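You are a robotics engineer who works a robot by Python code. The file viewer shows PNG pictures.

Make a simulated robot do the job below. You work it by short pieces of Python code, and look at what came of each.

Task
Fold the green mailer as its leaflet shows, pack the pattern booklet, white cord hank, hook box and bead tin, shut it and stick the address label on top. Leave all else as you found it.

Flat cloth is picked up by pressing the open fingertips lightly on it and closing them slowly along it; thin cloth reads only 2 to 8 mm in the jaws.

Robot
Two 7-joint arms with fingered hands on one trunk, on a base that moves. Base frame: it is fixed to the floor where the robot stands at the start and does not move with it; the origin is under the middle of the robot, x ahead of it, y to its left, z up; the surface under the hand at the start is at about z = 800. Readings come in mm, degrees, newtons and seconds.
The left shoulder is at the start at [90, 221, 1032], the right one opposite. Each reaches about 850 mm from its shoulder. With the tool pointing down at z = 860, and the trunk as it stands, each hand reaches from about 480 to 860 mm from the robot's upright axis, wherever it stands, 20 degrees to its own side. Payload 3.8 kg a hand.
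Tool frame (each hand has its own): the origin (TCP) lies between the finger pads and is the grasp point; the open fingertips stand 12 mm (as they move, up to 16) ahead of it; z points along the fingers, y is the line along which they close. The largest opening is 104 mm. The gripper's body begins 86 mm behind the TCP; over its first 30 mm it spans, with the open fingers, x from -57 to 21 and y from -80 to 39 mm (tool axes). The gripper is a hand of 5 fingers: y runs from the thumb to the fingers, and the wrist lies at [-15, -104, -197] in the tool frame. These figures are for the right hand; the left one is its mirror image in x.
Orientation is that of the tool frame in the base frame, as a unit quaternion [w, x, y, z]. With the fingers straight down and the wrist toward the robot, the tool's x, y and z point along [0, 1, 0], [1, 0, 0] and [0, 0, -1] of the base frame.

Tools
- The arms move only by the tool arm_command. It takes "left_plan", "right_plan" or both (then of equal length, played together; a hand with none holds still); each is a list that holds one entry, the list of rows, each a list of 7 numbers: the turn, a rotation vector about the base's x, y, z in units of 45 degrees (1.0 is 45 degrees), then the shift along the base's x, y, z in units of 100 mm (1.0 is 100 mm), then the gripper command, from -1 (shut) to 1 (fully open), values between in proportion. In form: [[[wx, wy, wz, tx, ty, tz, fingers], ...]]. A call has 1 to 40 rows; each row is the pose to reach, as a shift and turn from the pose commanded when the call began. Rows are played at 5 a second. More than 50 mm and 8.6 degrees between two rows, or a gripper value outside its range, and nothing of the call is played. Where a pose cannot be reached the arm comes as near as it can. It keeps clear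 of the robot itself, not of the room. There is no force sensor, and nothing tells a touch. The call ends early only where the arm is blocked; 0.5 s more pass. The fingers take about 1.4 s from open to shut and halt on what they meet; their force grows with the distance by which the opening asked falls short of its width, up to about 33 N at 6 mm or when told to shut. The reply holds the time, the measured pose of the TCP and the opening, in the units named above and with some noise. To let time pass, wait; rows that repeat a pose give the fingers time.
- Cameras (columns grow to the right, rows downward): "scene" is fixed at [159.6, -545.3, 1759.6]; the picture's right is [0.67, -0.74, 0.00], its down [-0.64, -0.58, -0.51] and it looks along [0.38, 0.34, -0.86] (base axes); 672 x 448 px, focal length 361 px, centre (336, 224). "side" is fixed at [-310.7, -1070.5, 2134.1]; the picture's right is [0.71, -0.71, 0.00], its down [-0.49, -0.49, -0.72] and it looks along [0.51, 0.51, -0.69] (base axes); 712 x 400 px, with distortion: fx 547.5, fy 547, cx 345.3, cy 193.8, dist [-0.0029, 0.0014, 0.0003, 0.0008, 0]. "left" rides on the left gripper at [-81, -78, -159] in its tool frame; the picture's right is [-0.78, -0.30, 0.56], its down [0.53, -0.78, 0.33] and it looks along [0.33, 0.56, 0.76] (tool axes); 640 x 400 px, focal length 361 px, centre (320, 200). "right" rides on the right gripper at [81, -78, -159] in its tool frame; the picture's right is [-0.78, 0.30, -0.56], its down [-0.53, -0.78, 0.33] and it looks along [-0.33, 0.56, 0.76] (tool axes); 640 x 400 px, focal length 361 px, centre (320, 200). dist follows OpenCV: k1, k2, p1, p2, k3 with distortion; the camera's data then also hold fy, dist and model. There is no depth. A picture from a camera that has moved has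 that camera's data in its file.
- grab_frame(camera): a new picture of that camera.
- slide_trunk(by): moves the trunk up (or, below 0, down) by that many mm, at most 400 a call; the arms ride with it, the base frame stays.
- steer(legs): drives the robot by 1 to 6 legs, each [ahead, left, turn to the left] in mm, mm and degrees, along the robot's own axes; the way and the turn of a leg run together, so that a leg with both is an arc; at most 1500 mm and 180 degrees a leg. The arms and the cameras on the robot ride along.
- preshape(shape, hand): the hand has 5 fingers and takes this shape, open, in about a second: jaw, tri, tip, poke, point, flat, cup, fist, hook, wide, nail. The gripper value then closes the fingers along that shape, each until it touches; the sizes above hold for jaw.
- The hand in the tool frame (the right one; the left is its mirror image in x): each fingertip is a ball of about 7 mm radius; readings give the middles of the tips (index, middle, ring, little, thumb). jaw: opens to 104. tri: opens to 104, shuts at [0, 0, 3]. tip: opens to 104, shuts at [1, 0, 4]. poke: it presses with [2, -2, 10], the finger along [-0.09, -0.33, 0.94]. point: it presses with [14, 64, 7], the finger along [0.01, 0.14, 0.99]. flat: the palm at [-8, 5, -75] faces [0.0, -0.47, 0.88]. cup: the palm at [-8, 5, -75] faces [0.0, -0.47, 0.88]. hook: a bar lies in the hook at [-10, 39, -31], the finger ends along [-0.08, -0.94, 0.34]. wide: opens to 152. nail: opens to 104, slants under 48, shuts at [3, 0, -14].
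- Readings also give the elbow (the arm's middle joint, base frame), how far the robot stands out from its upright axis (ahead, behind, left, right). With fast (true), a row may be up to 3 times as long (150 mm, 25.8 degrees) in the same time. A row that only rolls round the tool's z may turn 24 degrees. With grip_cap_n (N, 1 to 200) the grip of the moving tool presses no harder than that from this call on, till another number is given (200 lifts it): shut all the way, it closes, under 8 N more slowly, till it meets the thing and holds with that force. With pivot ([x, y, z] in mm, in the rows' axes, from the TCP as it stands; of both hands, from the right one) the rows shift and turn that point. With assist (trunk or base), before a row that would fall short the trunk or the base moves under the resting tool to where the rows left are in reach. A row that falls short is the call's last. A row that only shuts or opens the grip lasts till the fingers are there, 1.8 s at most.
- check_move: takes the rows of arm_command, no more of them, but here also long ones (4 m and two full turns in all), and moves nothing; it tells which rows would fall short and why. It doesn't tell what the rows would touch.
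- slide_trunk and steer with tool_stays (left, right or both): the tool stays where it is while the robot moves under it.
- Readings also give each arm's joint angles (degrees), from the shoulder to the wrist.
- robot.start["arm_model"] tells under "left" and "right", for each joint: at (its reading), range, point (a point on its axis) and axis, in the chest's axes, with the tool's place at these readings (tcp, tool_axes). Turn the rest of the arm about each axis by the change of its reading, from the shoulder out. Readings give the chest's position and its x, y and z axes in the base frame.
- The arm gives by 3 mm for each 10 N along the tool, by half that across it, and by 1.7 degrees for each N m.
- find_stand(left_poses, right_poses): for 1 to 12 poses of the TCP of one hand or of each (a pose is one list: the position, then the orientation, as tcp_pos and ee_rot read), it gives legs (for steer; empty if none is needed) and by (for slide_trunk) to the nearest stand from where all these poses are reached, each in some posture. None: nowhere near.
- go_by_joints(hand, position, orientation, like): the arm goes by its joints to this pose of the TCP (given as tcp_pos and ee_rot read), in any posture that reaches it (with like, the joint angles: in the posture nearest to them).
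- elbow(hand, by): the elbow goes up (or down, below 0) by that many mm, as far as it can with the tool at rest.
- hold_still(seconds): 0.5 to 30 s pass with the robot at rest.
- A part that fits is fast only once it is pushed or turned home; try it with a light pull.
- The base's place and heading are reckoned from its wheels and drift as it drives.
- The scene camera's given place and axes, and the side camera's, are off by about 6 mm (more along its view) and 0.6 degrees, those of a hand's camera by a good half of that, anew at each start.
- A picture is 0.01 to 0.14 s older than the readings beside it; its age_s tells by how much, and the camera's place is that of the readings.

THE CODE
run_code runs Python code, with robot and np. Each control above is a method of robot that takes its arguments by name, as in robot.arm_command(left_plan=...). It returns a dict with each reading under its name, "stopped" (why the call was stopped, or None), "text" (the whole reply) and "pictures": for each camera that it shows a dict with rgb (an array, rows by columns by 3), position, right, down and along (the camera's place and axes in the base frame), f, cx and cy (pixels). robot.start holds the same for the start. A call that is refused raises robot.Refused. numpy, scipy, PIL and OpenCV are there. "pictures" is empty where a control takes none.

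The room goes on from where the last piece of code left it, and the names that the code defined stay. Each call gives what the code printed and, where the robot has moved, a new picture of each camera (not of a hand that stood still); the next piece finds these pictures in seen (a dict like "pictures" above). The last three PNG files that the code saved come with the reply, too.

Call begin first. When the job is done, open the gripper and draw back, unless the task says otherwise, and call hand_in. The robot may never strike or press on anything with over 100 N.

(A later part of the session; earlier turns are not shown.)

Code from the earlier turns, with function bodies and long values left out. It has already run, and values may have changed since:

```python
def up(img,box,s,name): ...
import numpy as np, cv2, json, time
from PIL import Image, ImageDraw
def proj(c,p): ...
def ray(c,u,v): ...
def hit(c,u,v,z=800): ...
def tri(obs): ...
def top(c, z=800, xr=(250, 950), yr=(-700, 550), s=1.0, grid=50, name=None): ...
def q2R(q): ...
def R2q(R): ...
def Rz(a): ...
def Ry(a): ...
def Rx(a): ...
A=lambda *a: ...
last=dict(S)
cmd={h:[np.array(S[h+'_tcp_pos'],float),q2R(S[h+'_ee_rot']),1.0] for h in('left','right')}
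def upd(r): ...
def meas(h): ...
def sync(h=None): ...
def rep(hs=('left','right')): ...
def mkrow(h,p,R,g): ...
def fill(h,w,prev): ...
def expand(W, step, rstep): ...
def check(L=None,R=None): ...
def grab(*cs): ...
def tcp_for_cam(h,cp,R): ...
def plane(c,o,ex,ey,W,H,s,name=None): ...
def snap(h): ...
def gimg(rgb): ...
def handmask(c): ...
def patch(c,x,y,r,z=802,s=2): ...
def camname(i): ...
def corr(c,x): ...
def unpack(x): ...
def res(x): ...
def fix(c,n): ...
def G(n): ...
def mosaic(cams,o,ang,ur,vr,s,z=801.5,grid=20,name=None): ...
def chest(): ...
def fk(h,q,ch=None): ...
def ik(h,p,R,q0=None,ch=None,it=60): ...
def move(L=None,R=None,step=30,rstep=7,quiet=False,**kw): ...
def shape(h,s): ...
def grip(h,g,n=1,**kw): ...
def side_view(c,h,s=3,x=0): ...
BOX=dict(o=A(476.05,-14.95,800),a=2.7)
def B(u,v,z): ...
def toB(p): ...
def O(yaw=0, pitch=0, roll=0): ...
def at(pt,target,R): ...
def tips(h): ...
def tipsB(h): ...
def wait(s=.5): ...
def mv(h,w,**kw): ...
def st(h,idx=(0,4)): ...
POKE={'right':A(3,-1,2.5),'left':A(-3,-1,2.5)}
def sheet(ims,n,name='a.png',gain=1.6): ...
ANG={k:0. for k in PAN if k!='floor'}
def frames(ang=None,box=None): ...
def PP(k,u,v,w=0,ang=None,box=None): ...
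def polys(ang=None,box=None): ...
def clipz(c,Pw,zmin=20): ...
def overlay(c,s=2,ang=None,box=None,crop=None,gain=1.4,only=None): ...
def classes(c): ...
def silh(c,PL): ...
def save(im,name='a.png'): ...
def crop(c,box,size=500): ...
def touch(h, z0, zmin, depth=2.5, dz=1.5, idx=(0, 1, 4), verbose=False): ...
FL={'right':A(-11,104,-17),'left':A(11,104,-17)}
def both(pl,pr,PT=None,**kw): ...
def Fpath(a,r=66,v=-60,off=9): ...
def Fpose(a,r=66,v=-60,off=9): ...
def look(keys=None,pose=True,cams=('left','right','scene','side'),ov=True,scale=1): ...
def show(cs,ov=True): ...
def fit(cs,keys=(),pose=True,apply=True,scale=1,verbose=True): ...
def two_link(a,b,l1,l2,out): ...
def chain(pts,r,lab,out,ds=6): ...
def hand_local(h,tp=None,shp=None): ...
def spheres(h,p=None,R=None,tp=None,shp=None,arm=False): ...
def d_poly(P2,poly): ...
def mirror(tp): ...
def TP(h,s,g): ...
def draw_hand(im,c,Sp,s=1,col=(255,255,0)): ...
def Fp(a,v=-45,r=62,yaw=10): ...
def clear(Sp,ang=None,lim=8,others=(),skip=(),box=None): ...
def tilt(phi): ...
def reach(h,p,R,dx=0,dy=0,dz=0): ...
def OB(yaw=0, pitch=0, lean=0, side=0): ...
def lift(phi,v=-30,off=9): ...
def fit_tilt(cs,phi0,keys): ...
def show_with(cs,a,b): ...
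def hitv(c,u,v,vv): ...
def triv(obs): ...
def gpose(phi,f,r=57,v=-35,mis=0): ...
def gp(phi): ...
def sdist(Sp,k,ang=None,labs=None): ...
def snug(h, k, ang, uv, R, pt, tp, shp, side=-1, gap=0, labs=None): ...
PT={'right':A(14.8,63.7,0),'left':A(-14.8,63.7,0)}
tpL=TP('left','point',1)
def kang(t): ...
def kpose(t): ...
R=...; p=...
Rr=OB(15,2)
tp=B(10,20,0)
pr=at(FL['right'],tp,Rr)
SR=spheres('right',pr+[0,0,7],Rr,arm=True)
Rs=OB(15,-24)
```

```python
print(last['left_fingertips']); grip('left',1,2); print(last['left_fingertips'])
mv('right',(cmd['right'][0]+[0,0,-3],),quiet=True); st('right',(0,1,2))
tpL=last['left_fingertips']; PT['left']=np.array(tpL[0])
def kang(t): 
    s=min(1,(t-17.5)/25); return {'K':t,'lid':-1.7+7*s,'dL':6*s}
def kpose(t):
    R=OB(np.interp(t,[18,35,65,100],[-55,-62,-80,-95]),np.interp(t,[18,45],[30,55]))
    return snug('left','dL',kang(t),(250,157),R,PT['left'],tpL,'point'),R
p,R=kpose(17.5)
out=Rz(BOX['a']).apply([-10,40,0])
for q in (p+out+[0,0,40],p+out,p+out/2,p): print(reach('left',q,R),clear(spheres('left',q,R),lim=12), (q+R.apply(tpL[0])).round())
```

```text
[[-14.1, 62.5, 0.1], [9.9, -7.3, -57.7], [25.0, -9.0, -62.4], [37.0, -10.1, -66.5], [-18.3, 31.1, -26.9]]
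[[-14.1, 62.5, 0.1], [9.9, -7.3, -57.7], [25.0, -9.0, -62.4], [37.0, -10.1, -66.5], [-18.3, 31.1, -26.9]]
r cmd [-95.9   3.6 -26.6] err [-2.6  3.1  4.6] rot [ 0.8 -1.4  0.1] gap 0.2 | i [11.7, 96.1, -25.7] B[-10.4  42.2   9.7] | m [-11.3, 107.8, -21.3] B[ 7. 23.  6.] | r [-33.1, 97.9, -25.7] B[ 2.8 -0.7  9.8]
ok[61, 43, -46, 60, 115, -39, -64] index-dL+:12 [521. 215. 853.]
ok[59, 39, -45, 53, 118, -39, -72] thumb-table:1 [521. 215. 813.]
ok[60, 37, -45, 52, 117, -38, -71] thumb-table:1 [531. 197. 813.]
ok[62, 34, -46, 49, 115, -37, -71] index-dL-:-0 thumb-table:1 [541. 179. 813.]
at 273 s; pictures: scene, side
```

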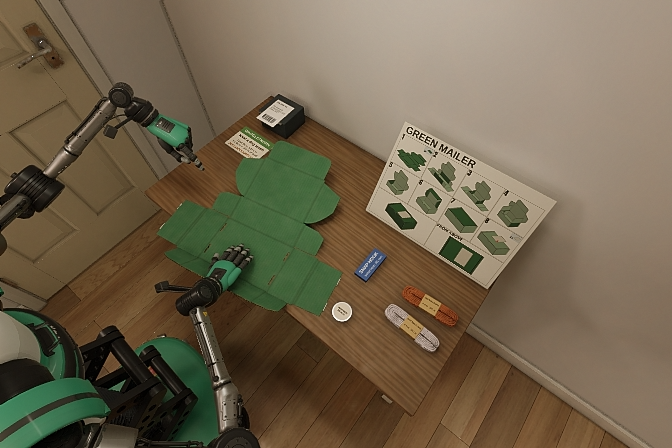

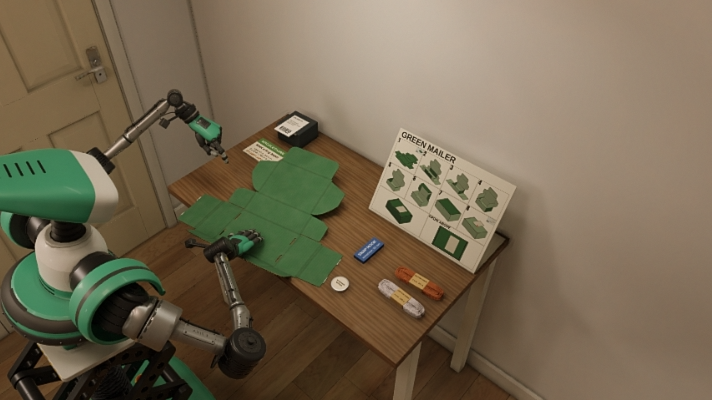

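```python
u7=A(0,0,7)
mv('left',[(p+out+[0,0,70],R),(p+out+u7,R)],quiet=True)
mv('left',[(p+u7,R)],quiet=True,step=10); st('left')
mv('left',[kpose(t) for t in range(23,51,3)],quiet=True); st('left'); st('right',(1,))
ANG.update(kang(50)); cs=look(['K','lid'])
```

```text
l cmd [233.9 209.5 -11.2] err [-1.2 -0.7  2.3] rot [0.  0.2 0.1] gap 95.9 | i [-14.1, 62.5, -0.2] B[252.3 156.4  22.4] | t [-18.3, 31.1, -26.9] B[225.6 187.2  29.9]
l cmd [190.8 196.9  82.5] err [-1.2 -0.1  1.2] rot [0.2 0.1 0.1] gap 95.9 | i [-14.5, 63.2, 0.2] B[187.8 157.4 135.2] | t [-18.3, 31.1, -26.9] B[171.  194.6 124.6]
r cmd [-95.9   3.6 -26.6] err [-0.9  3.3  6.7] rot [ 1.  -2.1  0.1] gap 0.2 | m [-11.2, 105.9, -18.7] B[ 6.7 22.8  6.8]
fit o [334.7 -37.8 800. ] a 14.18 {'K': 51.5, 'lid': -0.8}
at 280 s; pictures: scene, left, side, a.png
```

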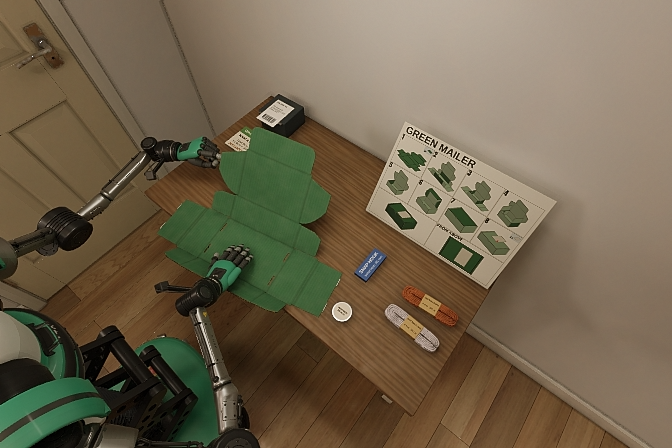

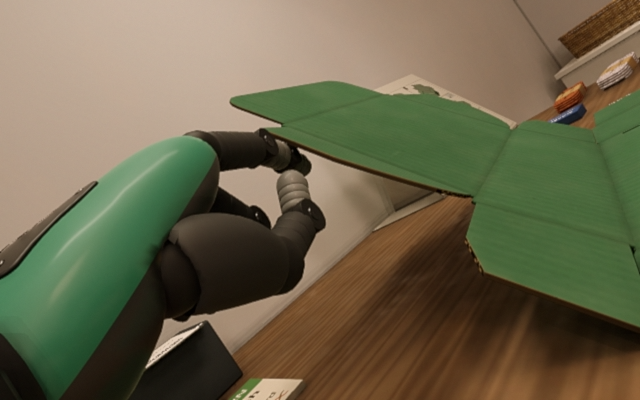

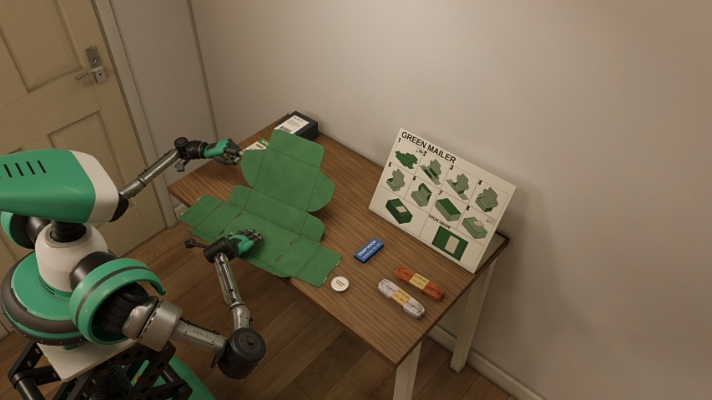

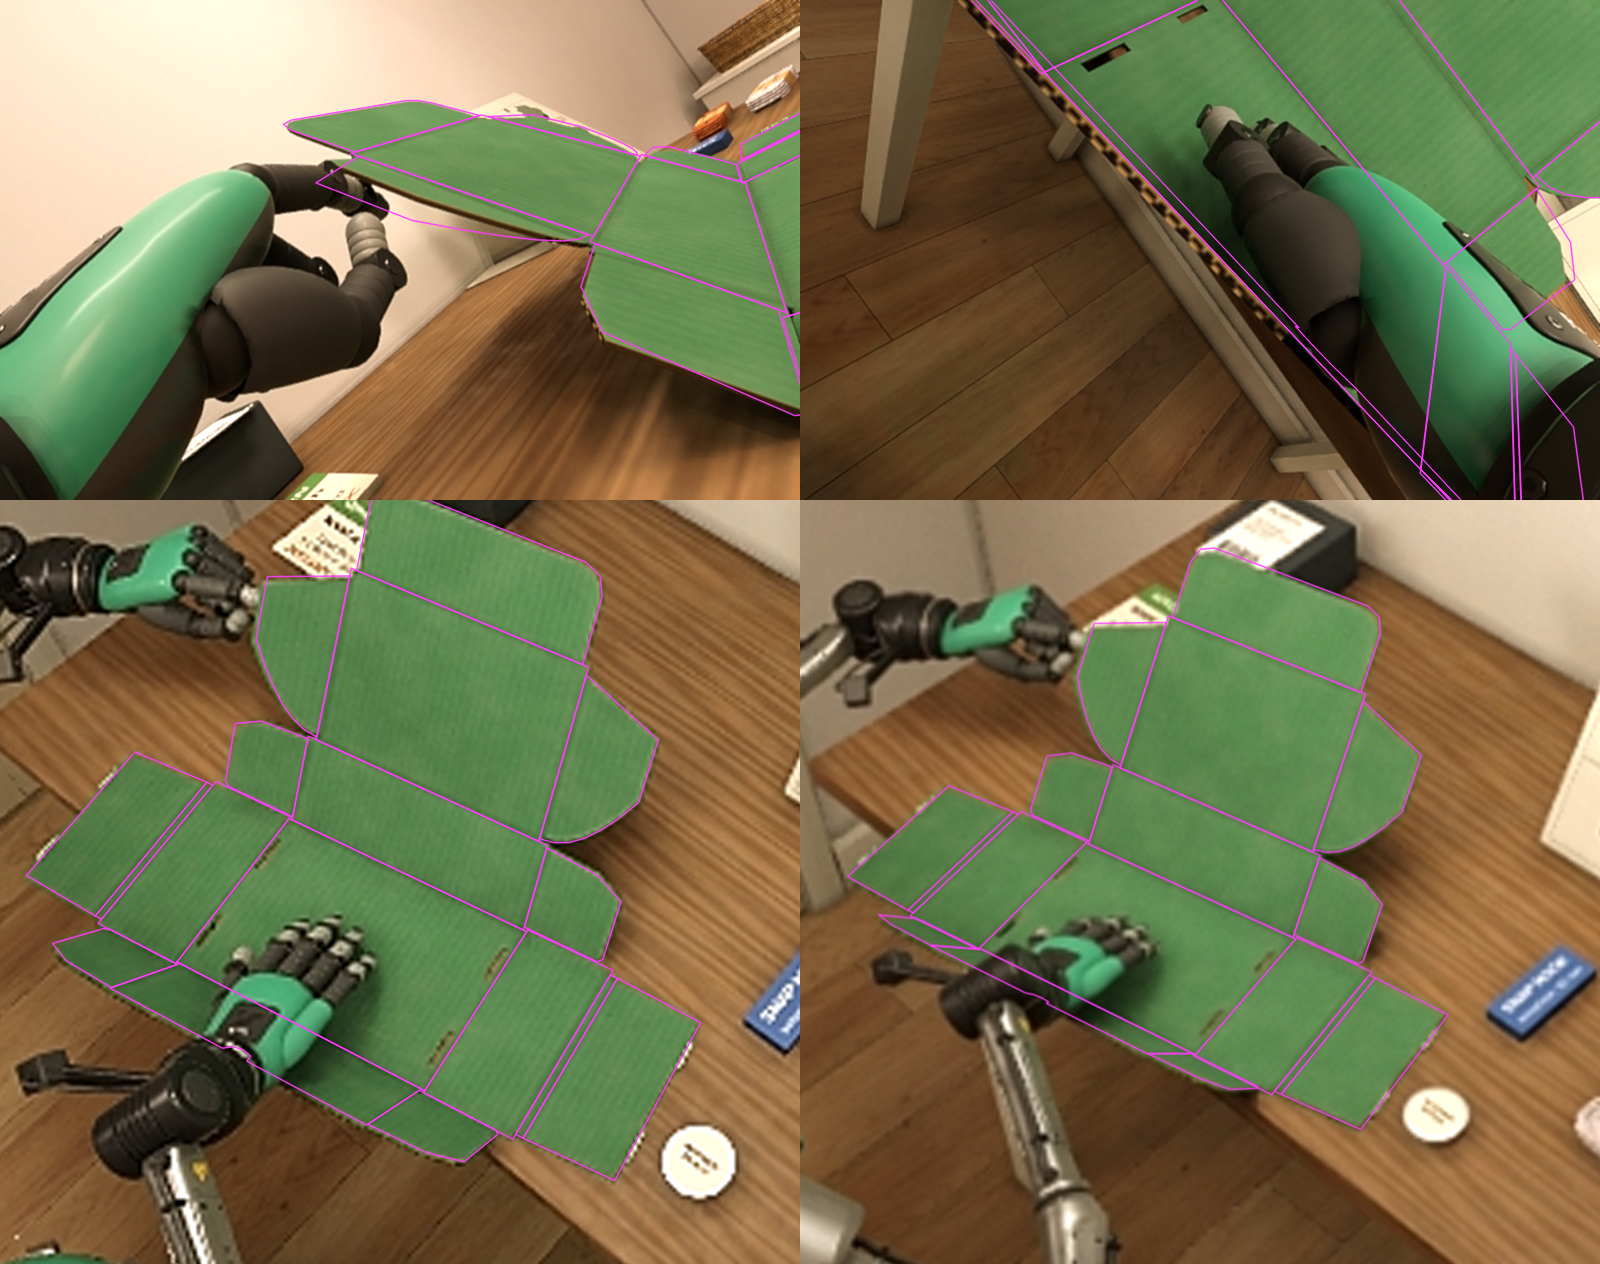

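```python
CR={'scene':(150,100,370,310),'side':(165,90,385,300)}
def kang(t): return {'K':t,'lid':1,'dL':15}
def kpose(t):
    R=OB(np.interp(t,[18,35,65,100],[-55,-62,-80,-92]),np.interp(t,[18,45],[30,55]))
    return snug('left','dL',kang(t),(247,np.interp(t,[50,70],[155,146])),R,PT['left'],tpL,'point'),R
mv('left',[kpose(t) for t in range(54,91,4)],quiet=True); st('left'); st('right',(1,))
ANG.update(kang(90)); cs=look(['K','lid','dL'])
if abs(ANG['K']-90)<8:
    mv('left',[kpose(t) for t in range(94,123,4)],quiet=True); st('left'); st('right',(1,))
    ANG.update(kang(122)); cs=look(['K','lid','dL'])
```

```text
l cmd [ 85.9 183.  120.3] err [0.2 0.2 0.9] rot [-0.1 -0.   0.3] gap 95.9 | i [-13.6, 62.9, -1.4] B[ 73.5 148.  173.6] | t [-18.3, 31.1, -26.9] B[ 67.6 186.9 162.1]
r cmd [-95.4   3.8 -26.6] err [-0.8  3.   6.6] rot [ 1.  -2.1 -0. ] gap 0.2 | m [-10.3, 106.7, -20.1] B[ 7.7 24.3  8.1]
fit o [334.6 -36.9 800. ] a 14.25 {'K': 89.9, 'lid': 3.7, 'dL': 12.8}
l cmd [ -1.7 182.2  92.4] err [-0.7 -0.9  1.3] rot [-0.   0.3  0. ] gap 0.1 | i [-13.4, 62.7, -0.4] B[-16.8 146.1 145.3] | t [-18.3, 31.1, -26.9] B[-20.3 186.1 134.7]
r cmd [-95.4   3.1 -26.6] err [-1.   3.2  6.7] rot [ 1.  -2.1  0.1] gap 0.2 | m [-10.3, 106.7, -20.1] B[ 7.5 23.8  8.2]
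fit o [333.8 -35.8 800. ] a 14.13 {'K': 120.7, 'lid': 4.7, 'dL': 12.1}
at 285 s; pictures: scene, left, side, a.png
```

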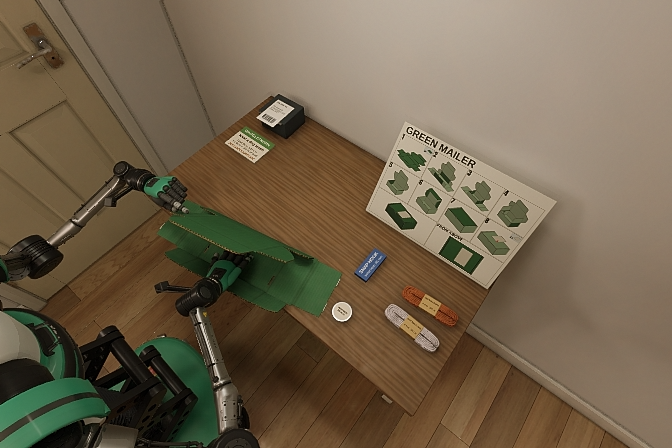

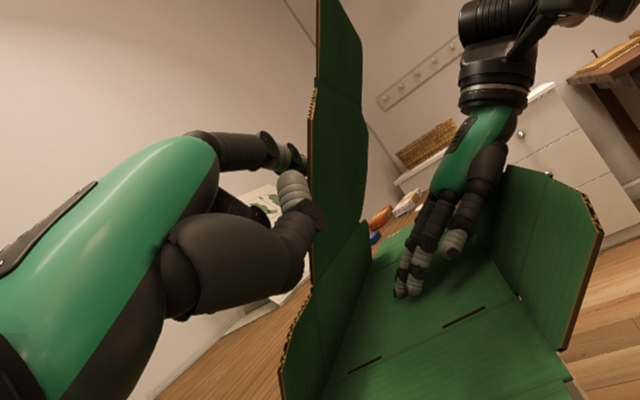

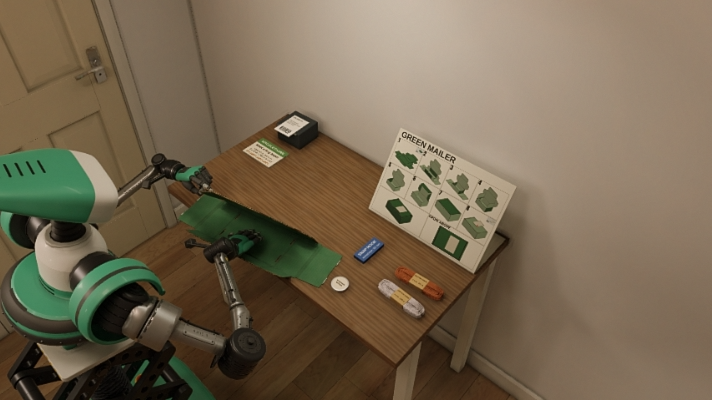

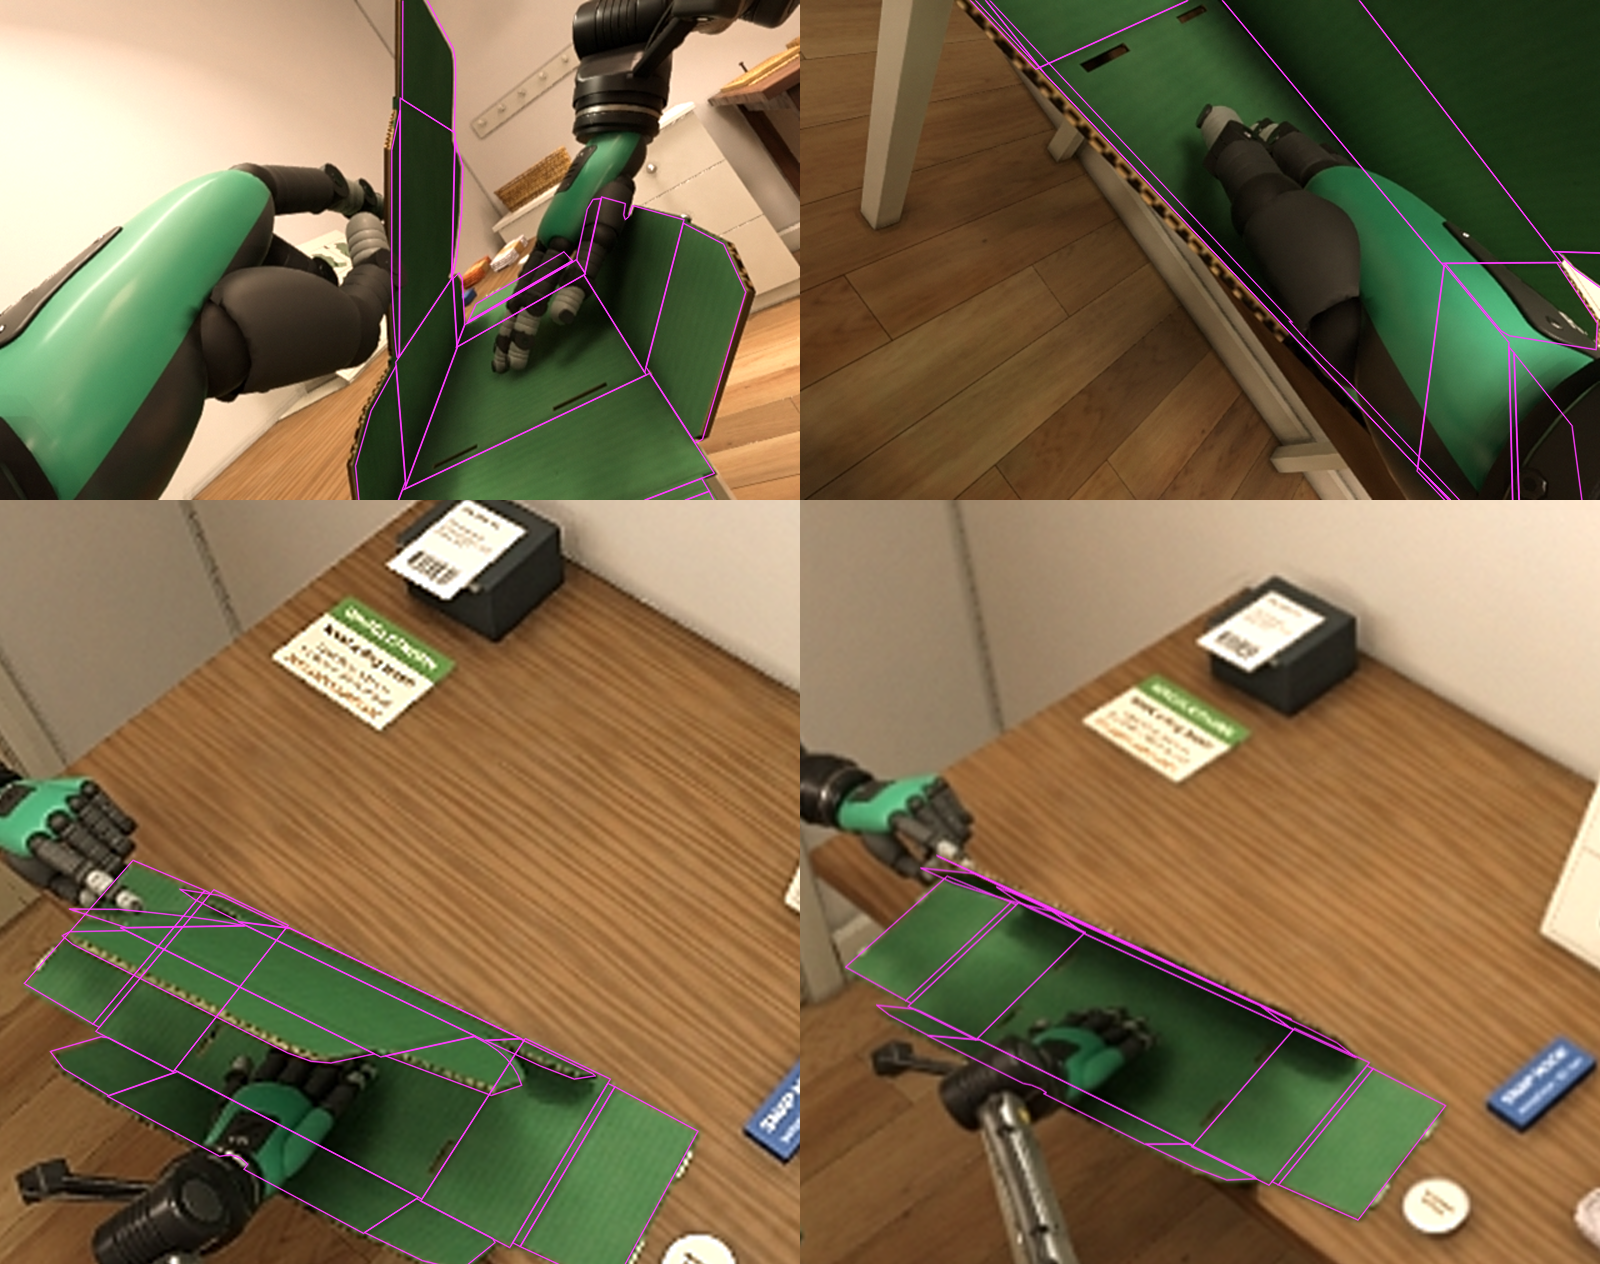

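```python
mv('left',[kpose(t) for t in range(118,73,-4)],quiet=True)
wait(2)
ANG.update(K=92,lid=0,dL=2); cs=look(['K','lid','dL'])
```

```text
fit o [335.4 -37.8 800. ] a 14.19 {'K': 80.8, 'lid': -2.9, 'dL': 5.1}
at 290 s; pictures: scene, left, side, a.png
```

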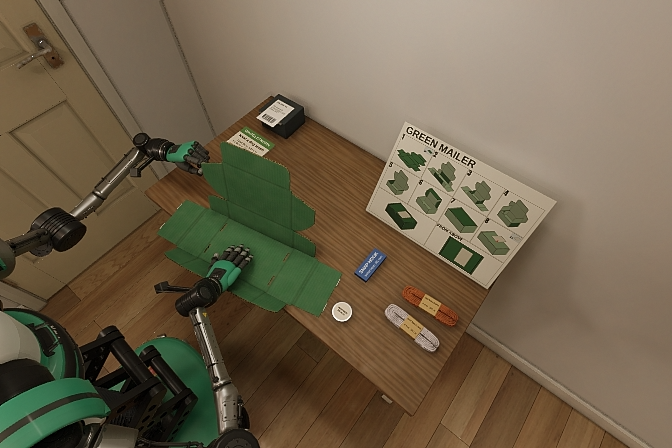

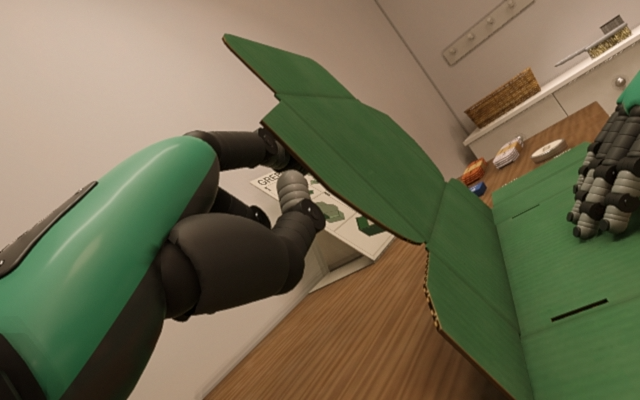

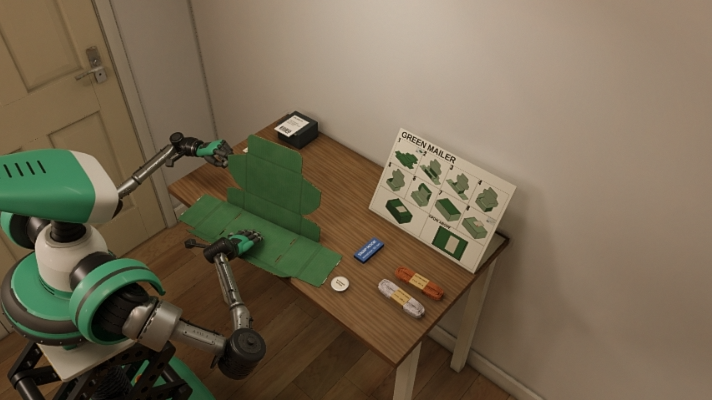

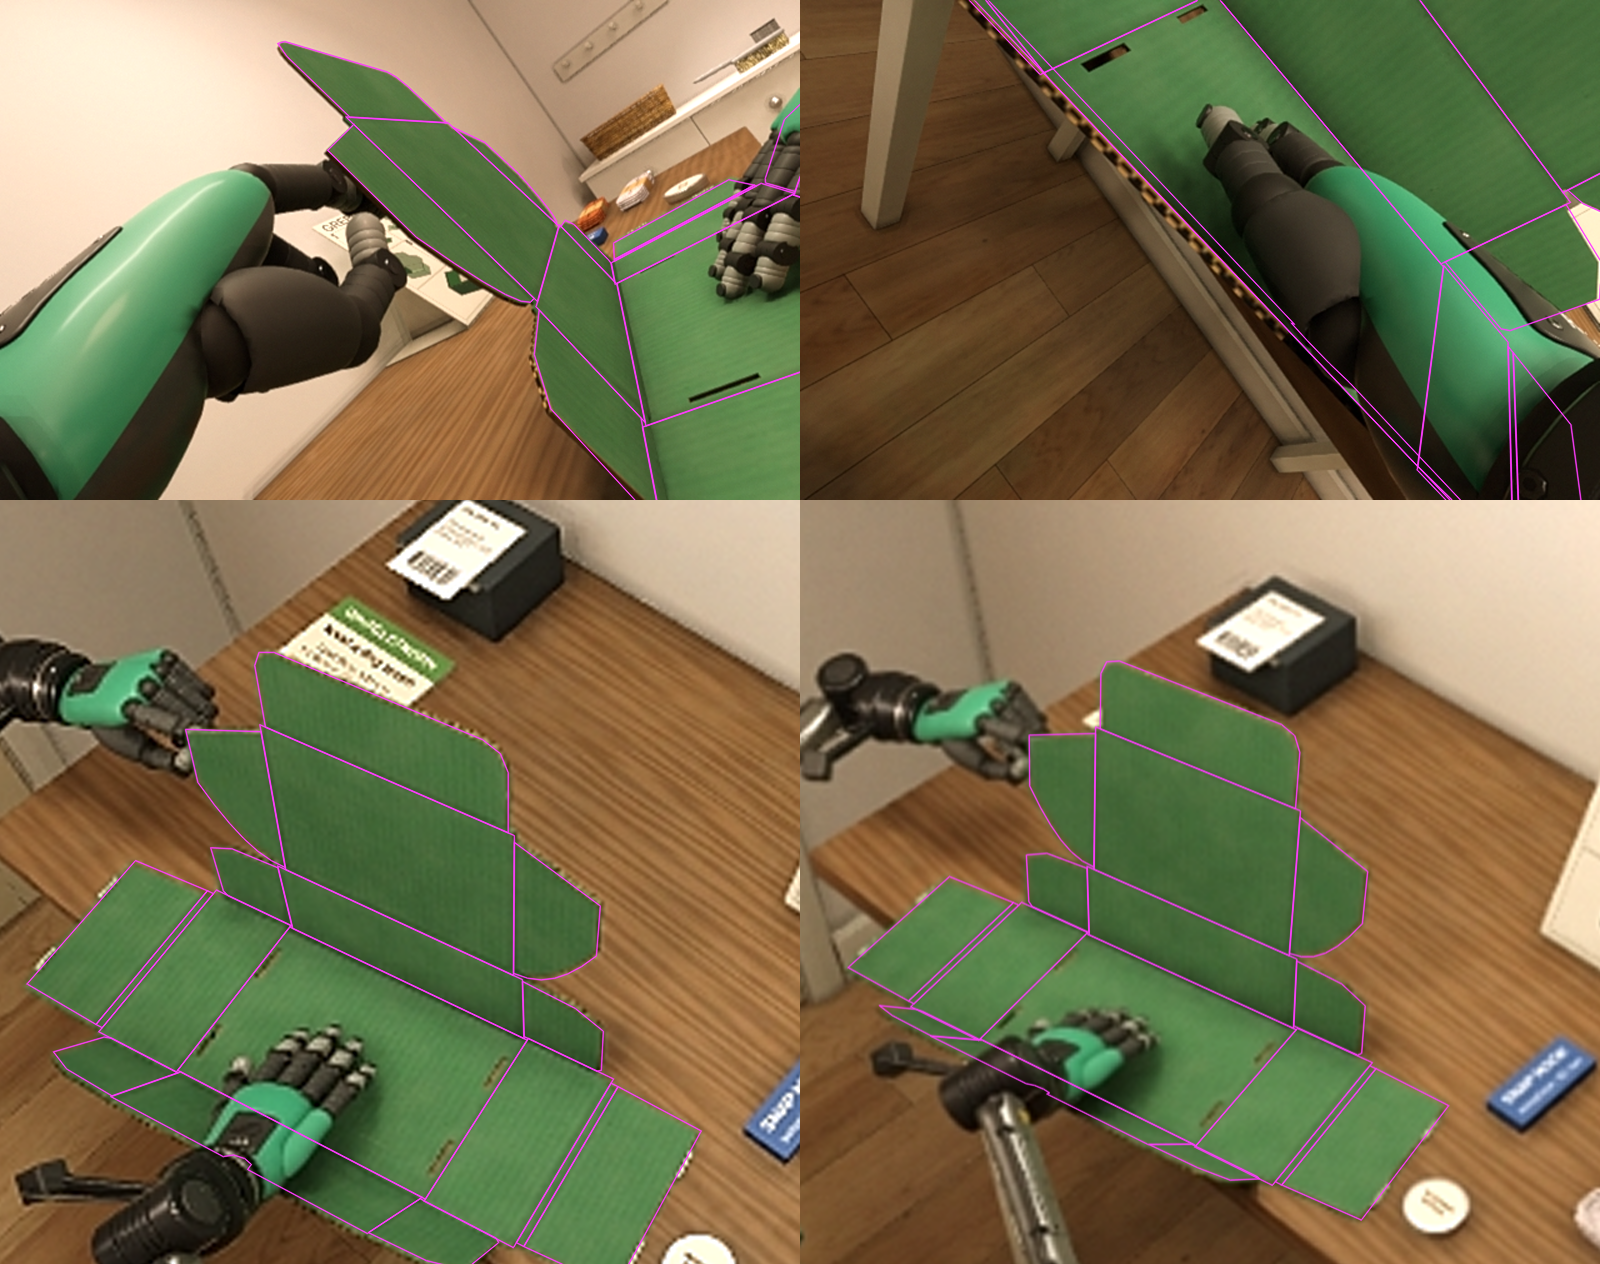

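```python
mv('left',[kpose(t) for t in (74,70,66)],quiet=True)
cs=look(['K','lid'],pose=False)
print(clear(spheres('right'),{'K':136,'lid':5},skip=['floor','F'],lim=25))
mv('left',[kpose(t) for t in range(70,138,4)]+[kpose(137)],quiet=True); st('left'); st('right',(1,))
ANG.update(K=136,lid=5,dL=12); cs=look(['K','lid']); Image.open('a.png').crop((0,0,1600,500)).save('b.png')
wait(1)
mv('left',[kpose(t) for t in range(133,72,-4)],quiet=True)
wait(2)
ANG.update(K=90,lid=0,dL=2); cs=look(['K','lid','dL'])
```

```text
fit o [335.4 -37.8 800. ] a 14.19 {'K': 78.2, 'lid': -4.1}
wrist-tuck+:4 middle-table:-0
l cmd [-35.4 182.2  63.3] err [-1.2  0.3  2. ] rot [ 0.  -0.1  0.1] gap 96.1 | i [-13.4, 62.7, -0.4] B[-51.2 147.3 116.9] | t [-18.3, 31.1, -26.9] B[-54.8 187.2 106.2]
r cmd [-96.    4.  -26.6] err [-0.7  2.3  6.7] rot [ 0.9 -2.1 -0. ] gap 0.2 | m [-10.9, 106.3, -19.2] B[ 7.1 23.1  7.2]
fit o [335.  -38.5 800. ] a 14.16 {'K': 134.4, 'lid': 6.5}
fit o [334.3 -37.7 800. ] a 14.43 {'K': 100.0, 'lid': -1.4, 'dL': 5.4}
at 302 s; pictures: scene, left, side, b.png, a.png
```

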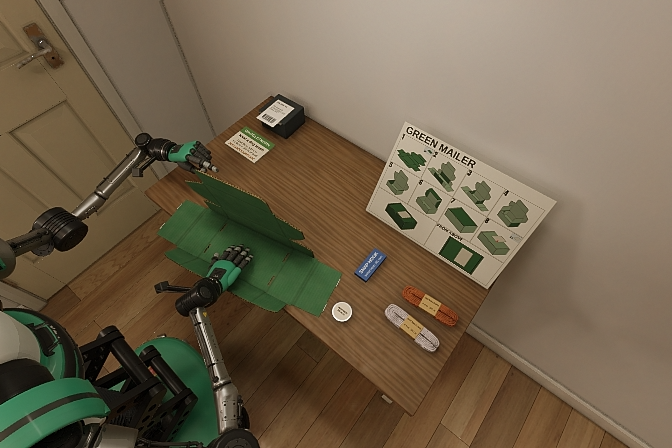

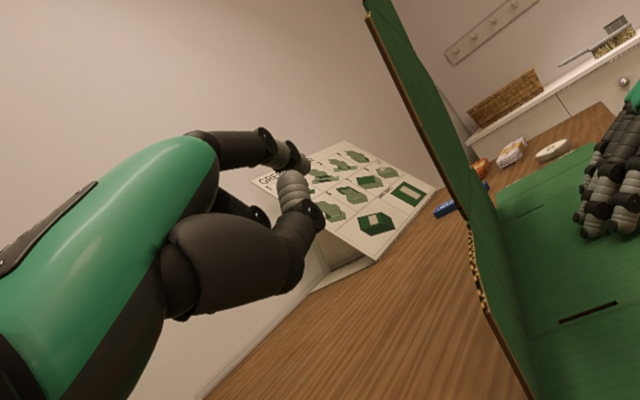

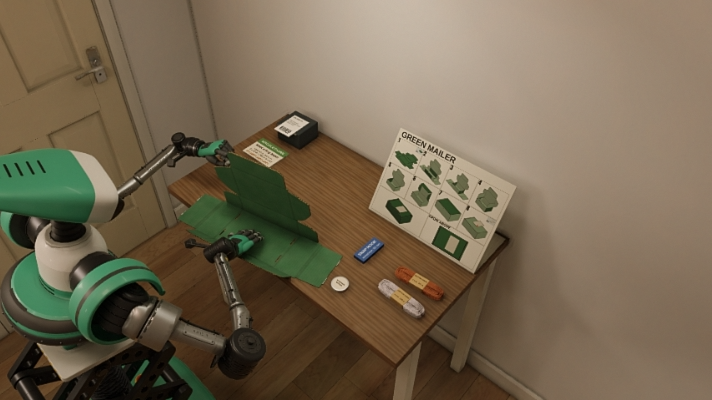

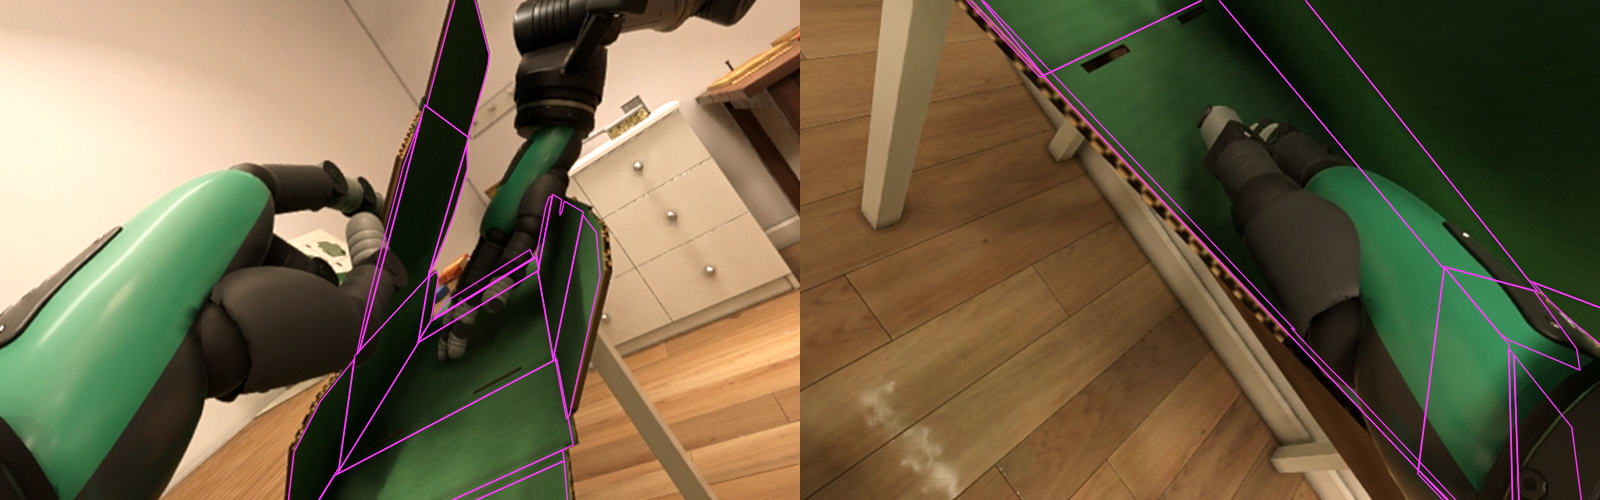

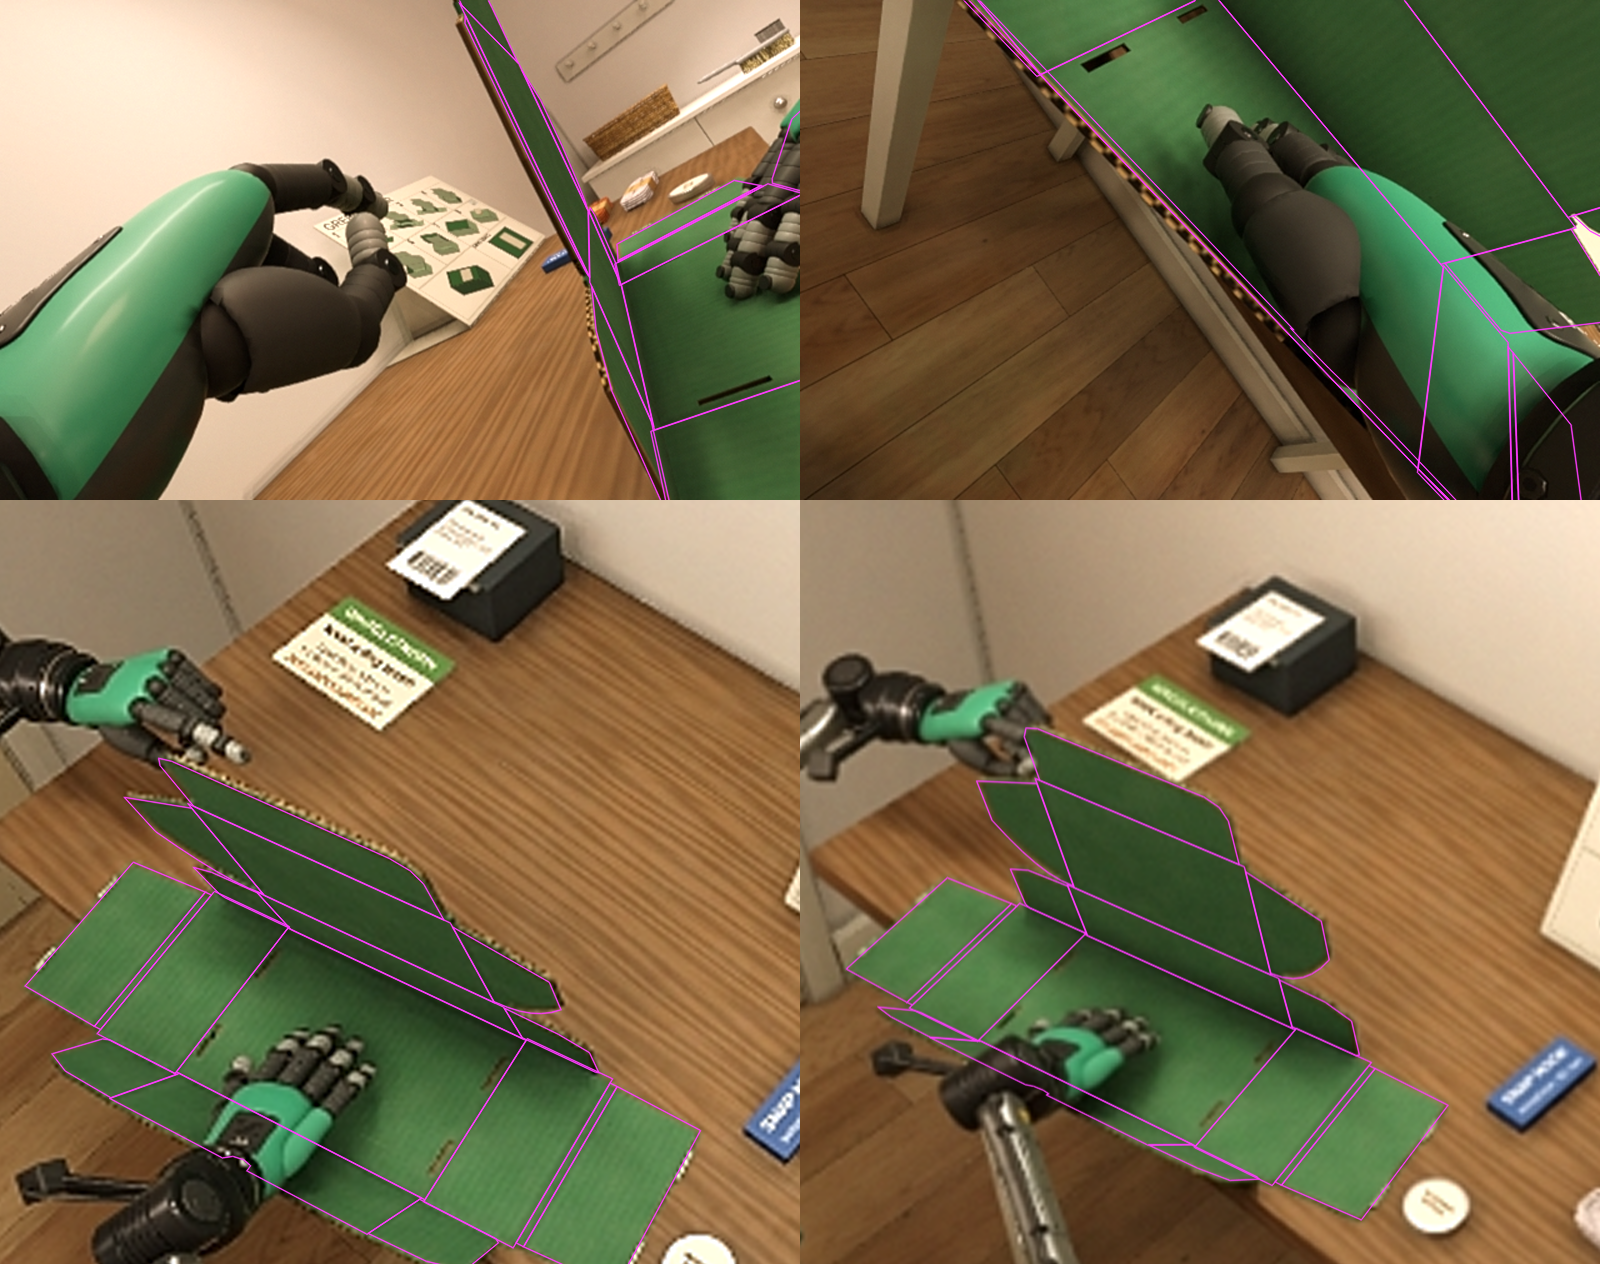

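```python
p,R=cmd['left'][:2]
mv('left',(p+Rz(BOX['a']).apply([0,90,0]),R),quiet=True)
p,R=cmd['right'][:2]
mv('right',[(p+[0,0,15],R),(p+Rz(BOX['a']).apply([-45,-30,75]),R)],quiet=True)
shape('left','jaw'); shape('right','poke'); grip('left',.4,2)
Rl=OB(-88,0,-4); pl=B(5,35,14); SL=spheres('left',pl,Rl,arm=True)
print(reach('left',pl,Rl),clear(SL,skip=['floor'],lim=15))
def Fp(a,v=-38,r=62,yaw=14):
    R=OB(yaw,19)
    if a<90: e=toB(PP('F',-155.3,v,ang={'F':a})); t=B(e[0]-11,v,e[2]-17)
    else: t=PP('F',-76.5-r,v,-8.5,ang={'F':a})
    return (at(POKE['right'],t,R),R)
for a in (48,60,90,110,125,135):
    p,R=Fp(a); print(a,reach('right',p,R),clear(spheres('right',p,R),{'F':a},others=[SL]),'||',clear(SL,{'F':a},skip=['floor','lid','dL','tuck']))
wl=[(B(5,270,150),OB(-88,25)),(B(0,120,110),Rl),(B(5,35,50),Rl),(B(5,35,20),Rl)]
for p,R in wl: print(reach('left',p,R),clear(spheres('left',p,R),others=[spheres('right')]))
```

```text
ok[78, 31, -75, 89, 81, -56, -23] little-K+:9 little-lid+:8 palm-lid+:2 wrist-lid+:-6 arm-lid+:14 wrist-tuck+:-2 wrist-dL+:-19 arm-dL+:1 index-table:2
48 ok[61, 75, -75, 143, 18, -46, 61] index-F-:2 || index-table:2
60 ok[63, 73, -74, 141, 22, -47, 59] index-F-:2 || index-table:2
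90 ok[67, 66, -73, 134, 29, -48, 54] index-F-:-1 || index-table:2
110 ok[68, 63, -72, 129, 31, -48, 52] index-F-:2 || index-table:2
125 ok[69, 60, -72, 126, 31, -47, 51] index-F-:2 middle-OTHER index:37 || index-table:2
135 ok[68, 59, -72, 123, 31, -46, 50] index-F-:2 index-OTHER index:30 || index-table:2
ok[56, 75, -42, 103, 133, -60, -63] 
ok[83, 47, -68, 102, 91, -65, -24] little-lid+:-2 palm-lid+:-7 little-dL+:4 palm-dL+:-9
ok[81, 32, -74, 90, 82, -59, -22] little-K+:6 little-lid+:2 palm-lid+:-3 wrist-lid+:-3 wrist-tuck+:-6 wrist-dL+:-5
ok[79, 31, -75, 89, 81, -57, -23] index-floor+:6 thumb-floor+:7 little-lid+:7 palm-lid+:1 wrist-lid+:-7 wrist-tuck+:-3 wrist-dL+:-18 index-table:8
at 308 s; pictures: scene, right, left, side
```

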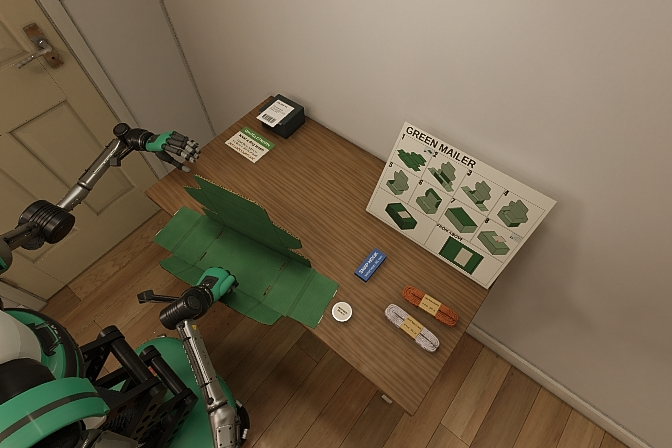

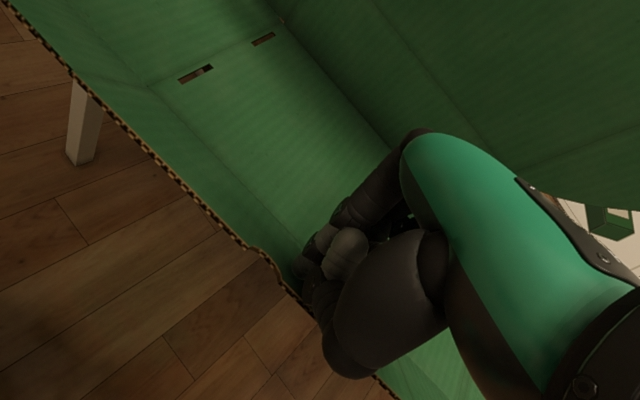

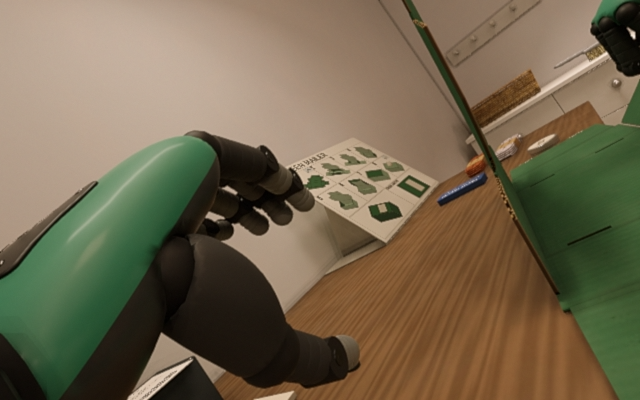

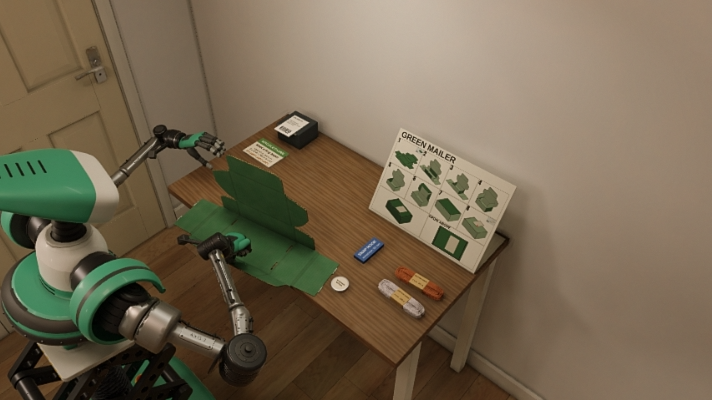

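```python
BOX['o']=BOX['o']+[-15,-5,0]
cs=look(['K','F'],scale=1.5); st('right'); print(clear(spheres('right'),lim=15))
def edge_u(v):
    p=B(0,v,0); return -((p[:2]-[278.2,-24.3])@A(np.cos(.047),np.sin(.047)))/np.cos(np.radians(BOX['a'])-.047)
print([round(edge_u(v)) for v in(-280,-118,0,118,280)])
```

```text
fit o [307.  -51.5 800. ] a 13.41 {'K': 96.7, 'F': 42.5}
r cmd [-109.7  -21.4   48.4] err [-2.2  2.5  1.5] rot [ 0.  -0.2  0. ] gap 0.2 | i [3.8, -2.3, 1.5] B[-115.2  -15.8   48.3] | t [5.9, -2.2, -40.5] B[-117.2  -14.2   90.3]
index-F+:0 thumb-F+:11
[-81, -50, -28, -6, 25]
at 308 s; pictures: a.png
```

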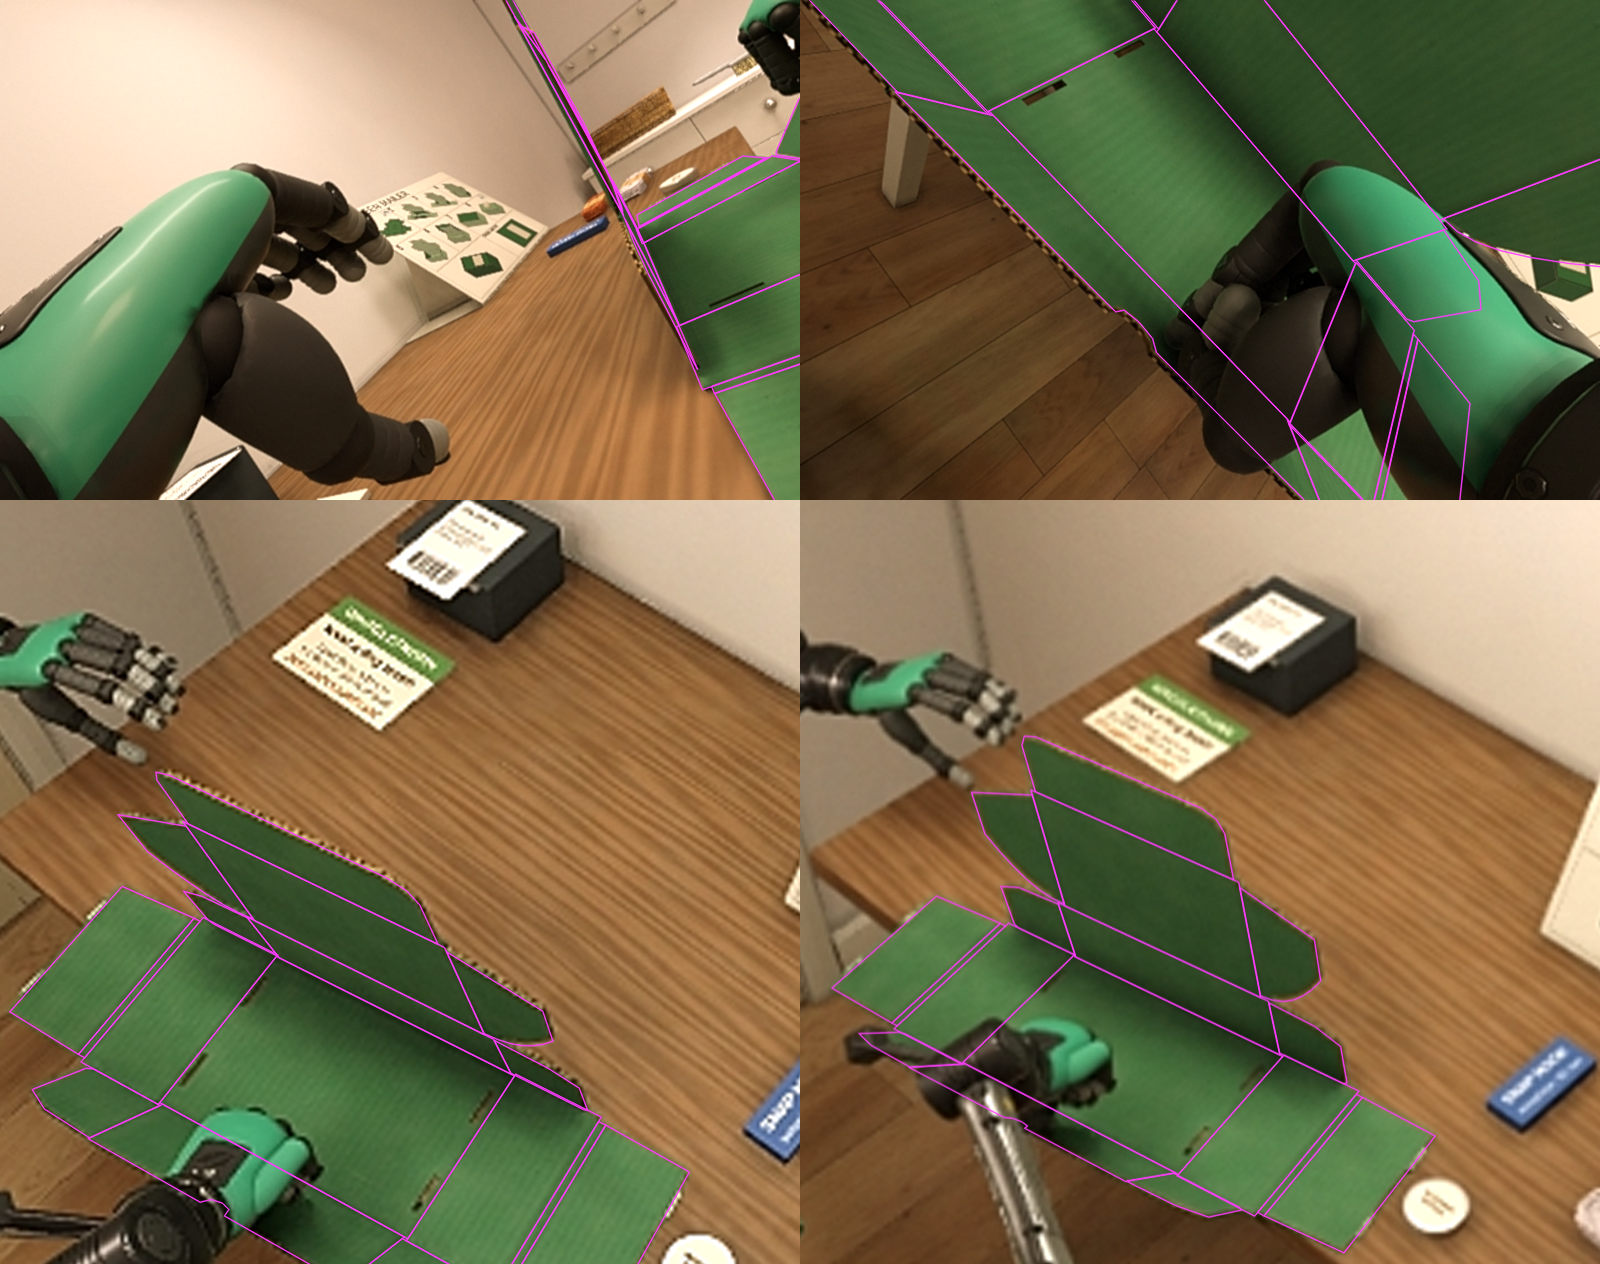

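```python
p,R=cmd['right'][:2]
mv('right',[(p+[3,0,25],R),(p+[-10,-60,110],R)],quiet=True)
p,R=cmd['left'][:2]
mv('left',[(p+[-30,40,30],R),(B(-60,300,190),OB(-70,25))],quiet=True)
r=upd(robot.steer(legs=[[-70,0,0]])); print(r['text'].split('clock')[0],last['robot x, y, heading']); sync()
shape('left','poke')
mv('left',(B(-170,140,150),OB(-25,15)),quiet=True)
cs=look(['K','F'])
```

```text
[-293.6, -0.4, 0.0]
fit o [307.4 -51.5 800. ] a 13.3 {'K': 96.8, 'F': 42.6}
at 315 s; pictures: scene, right, left, side, a.png
```

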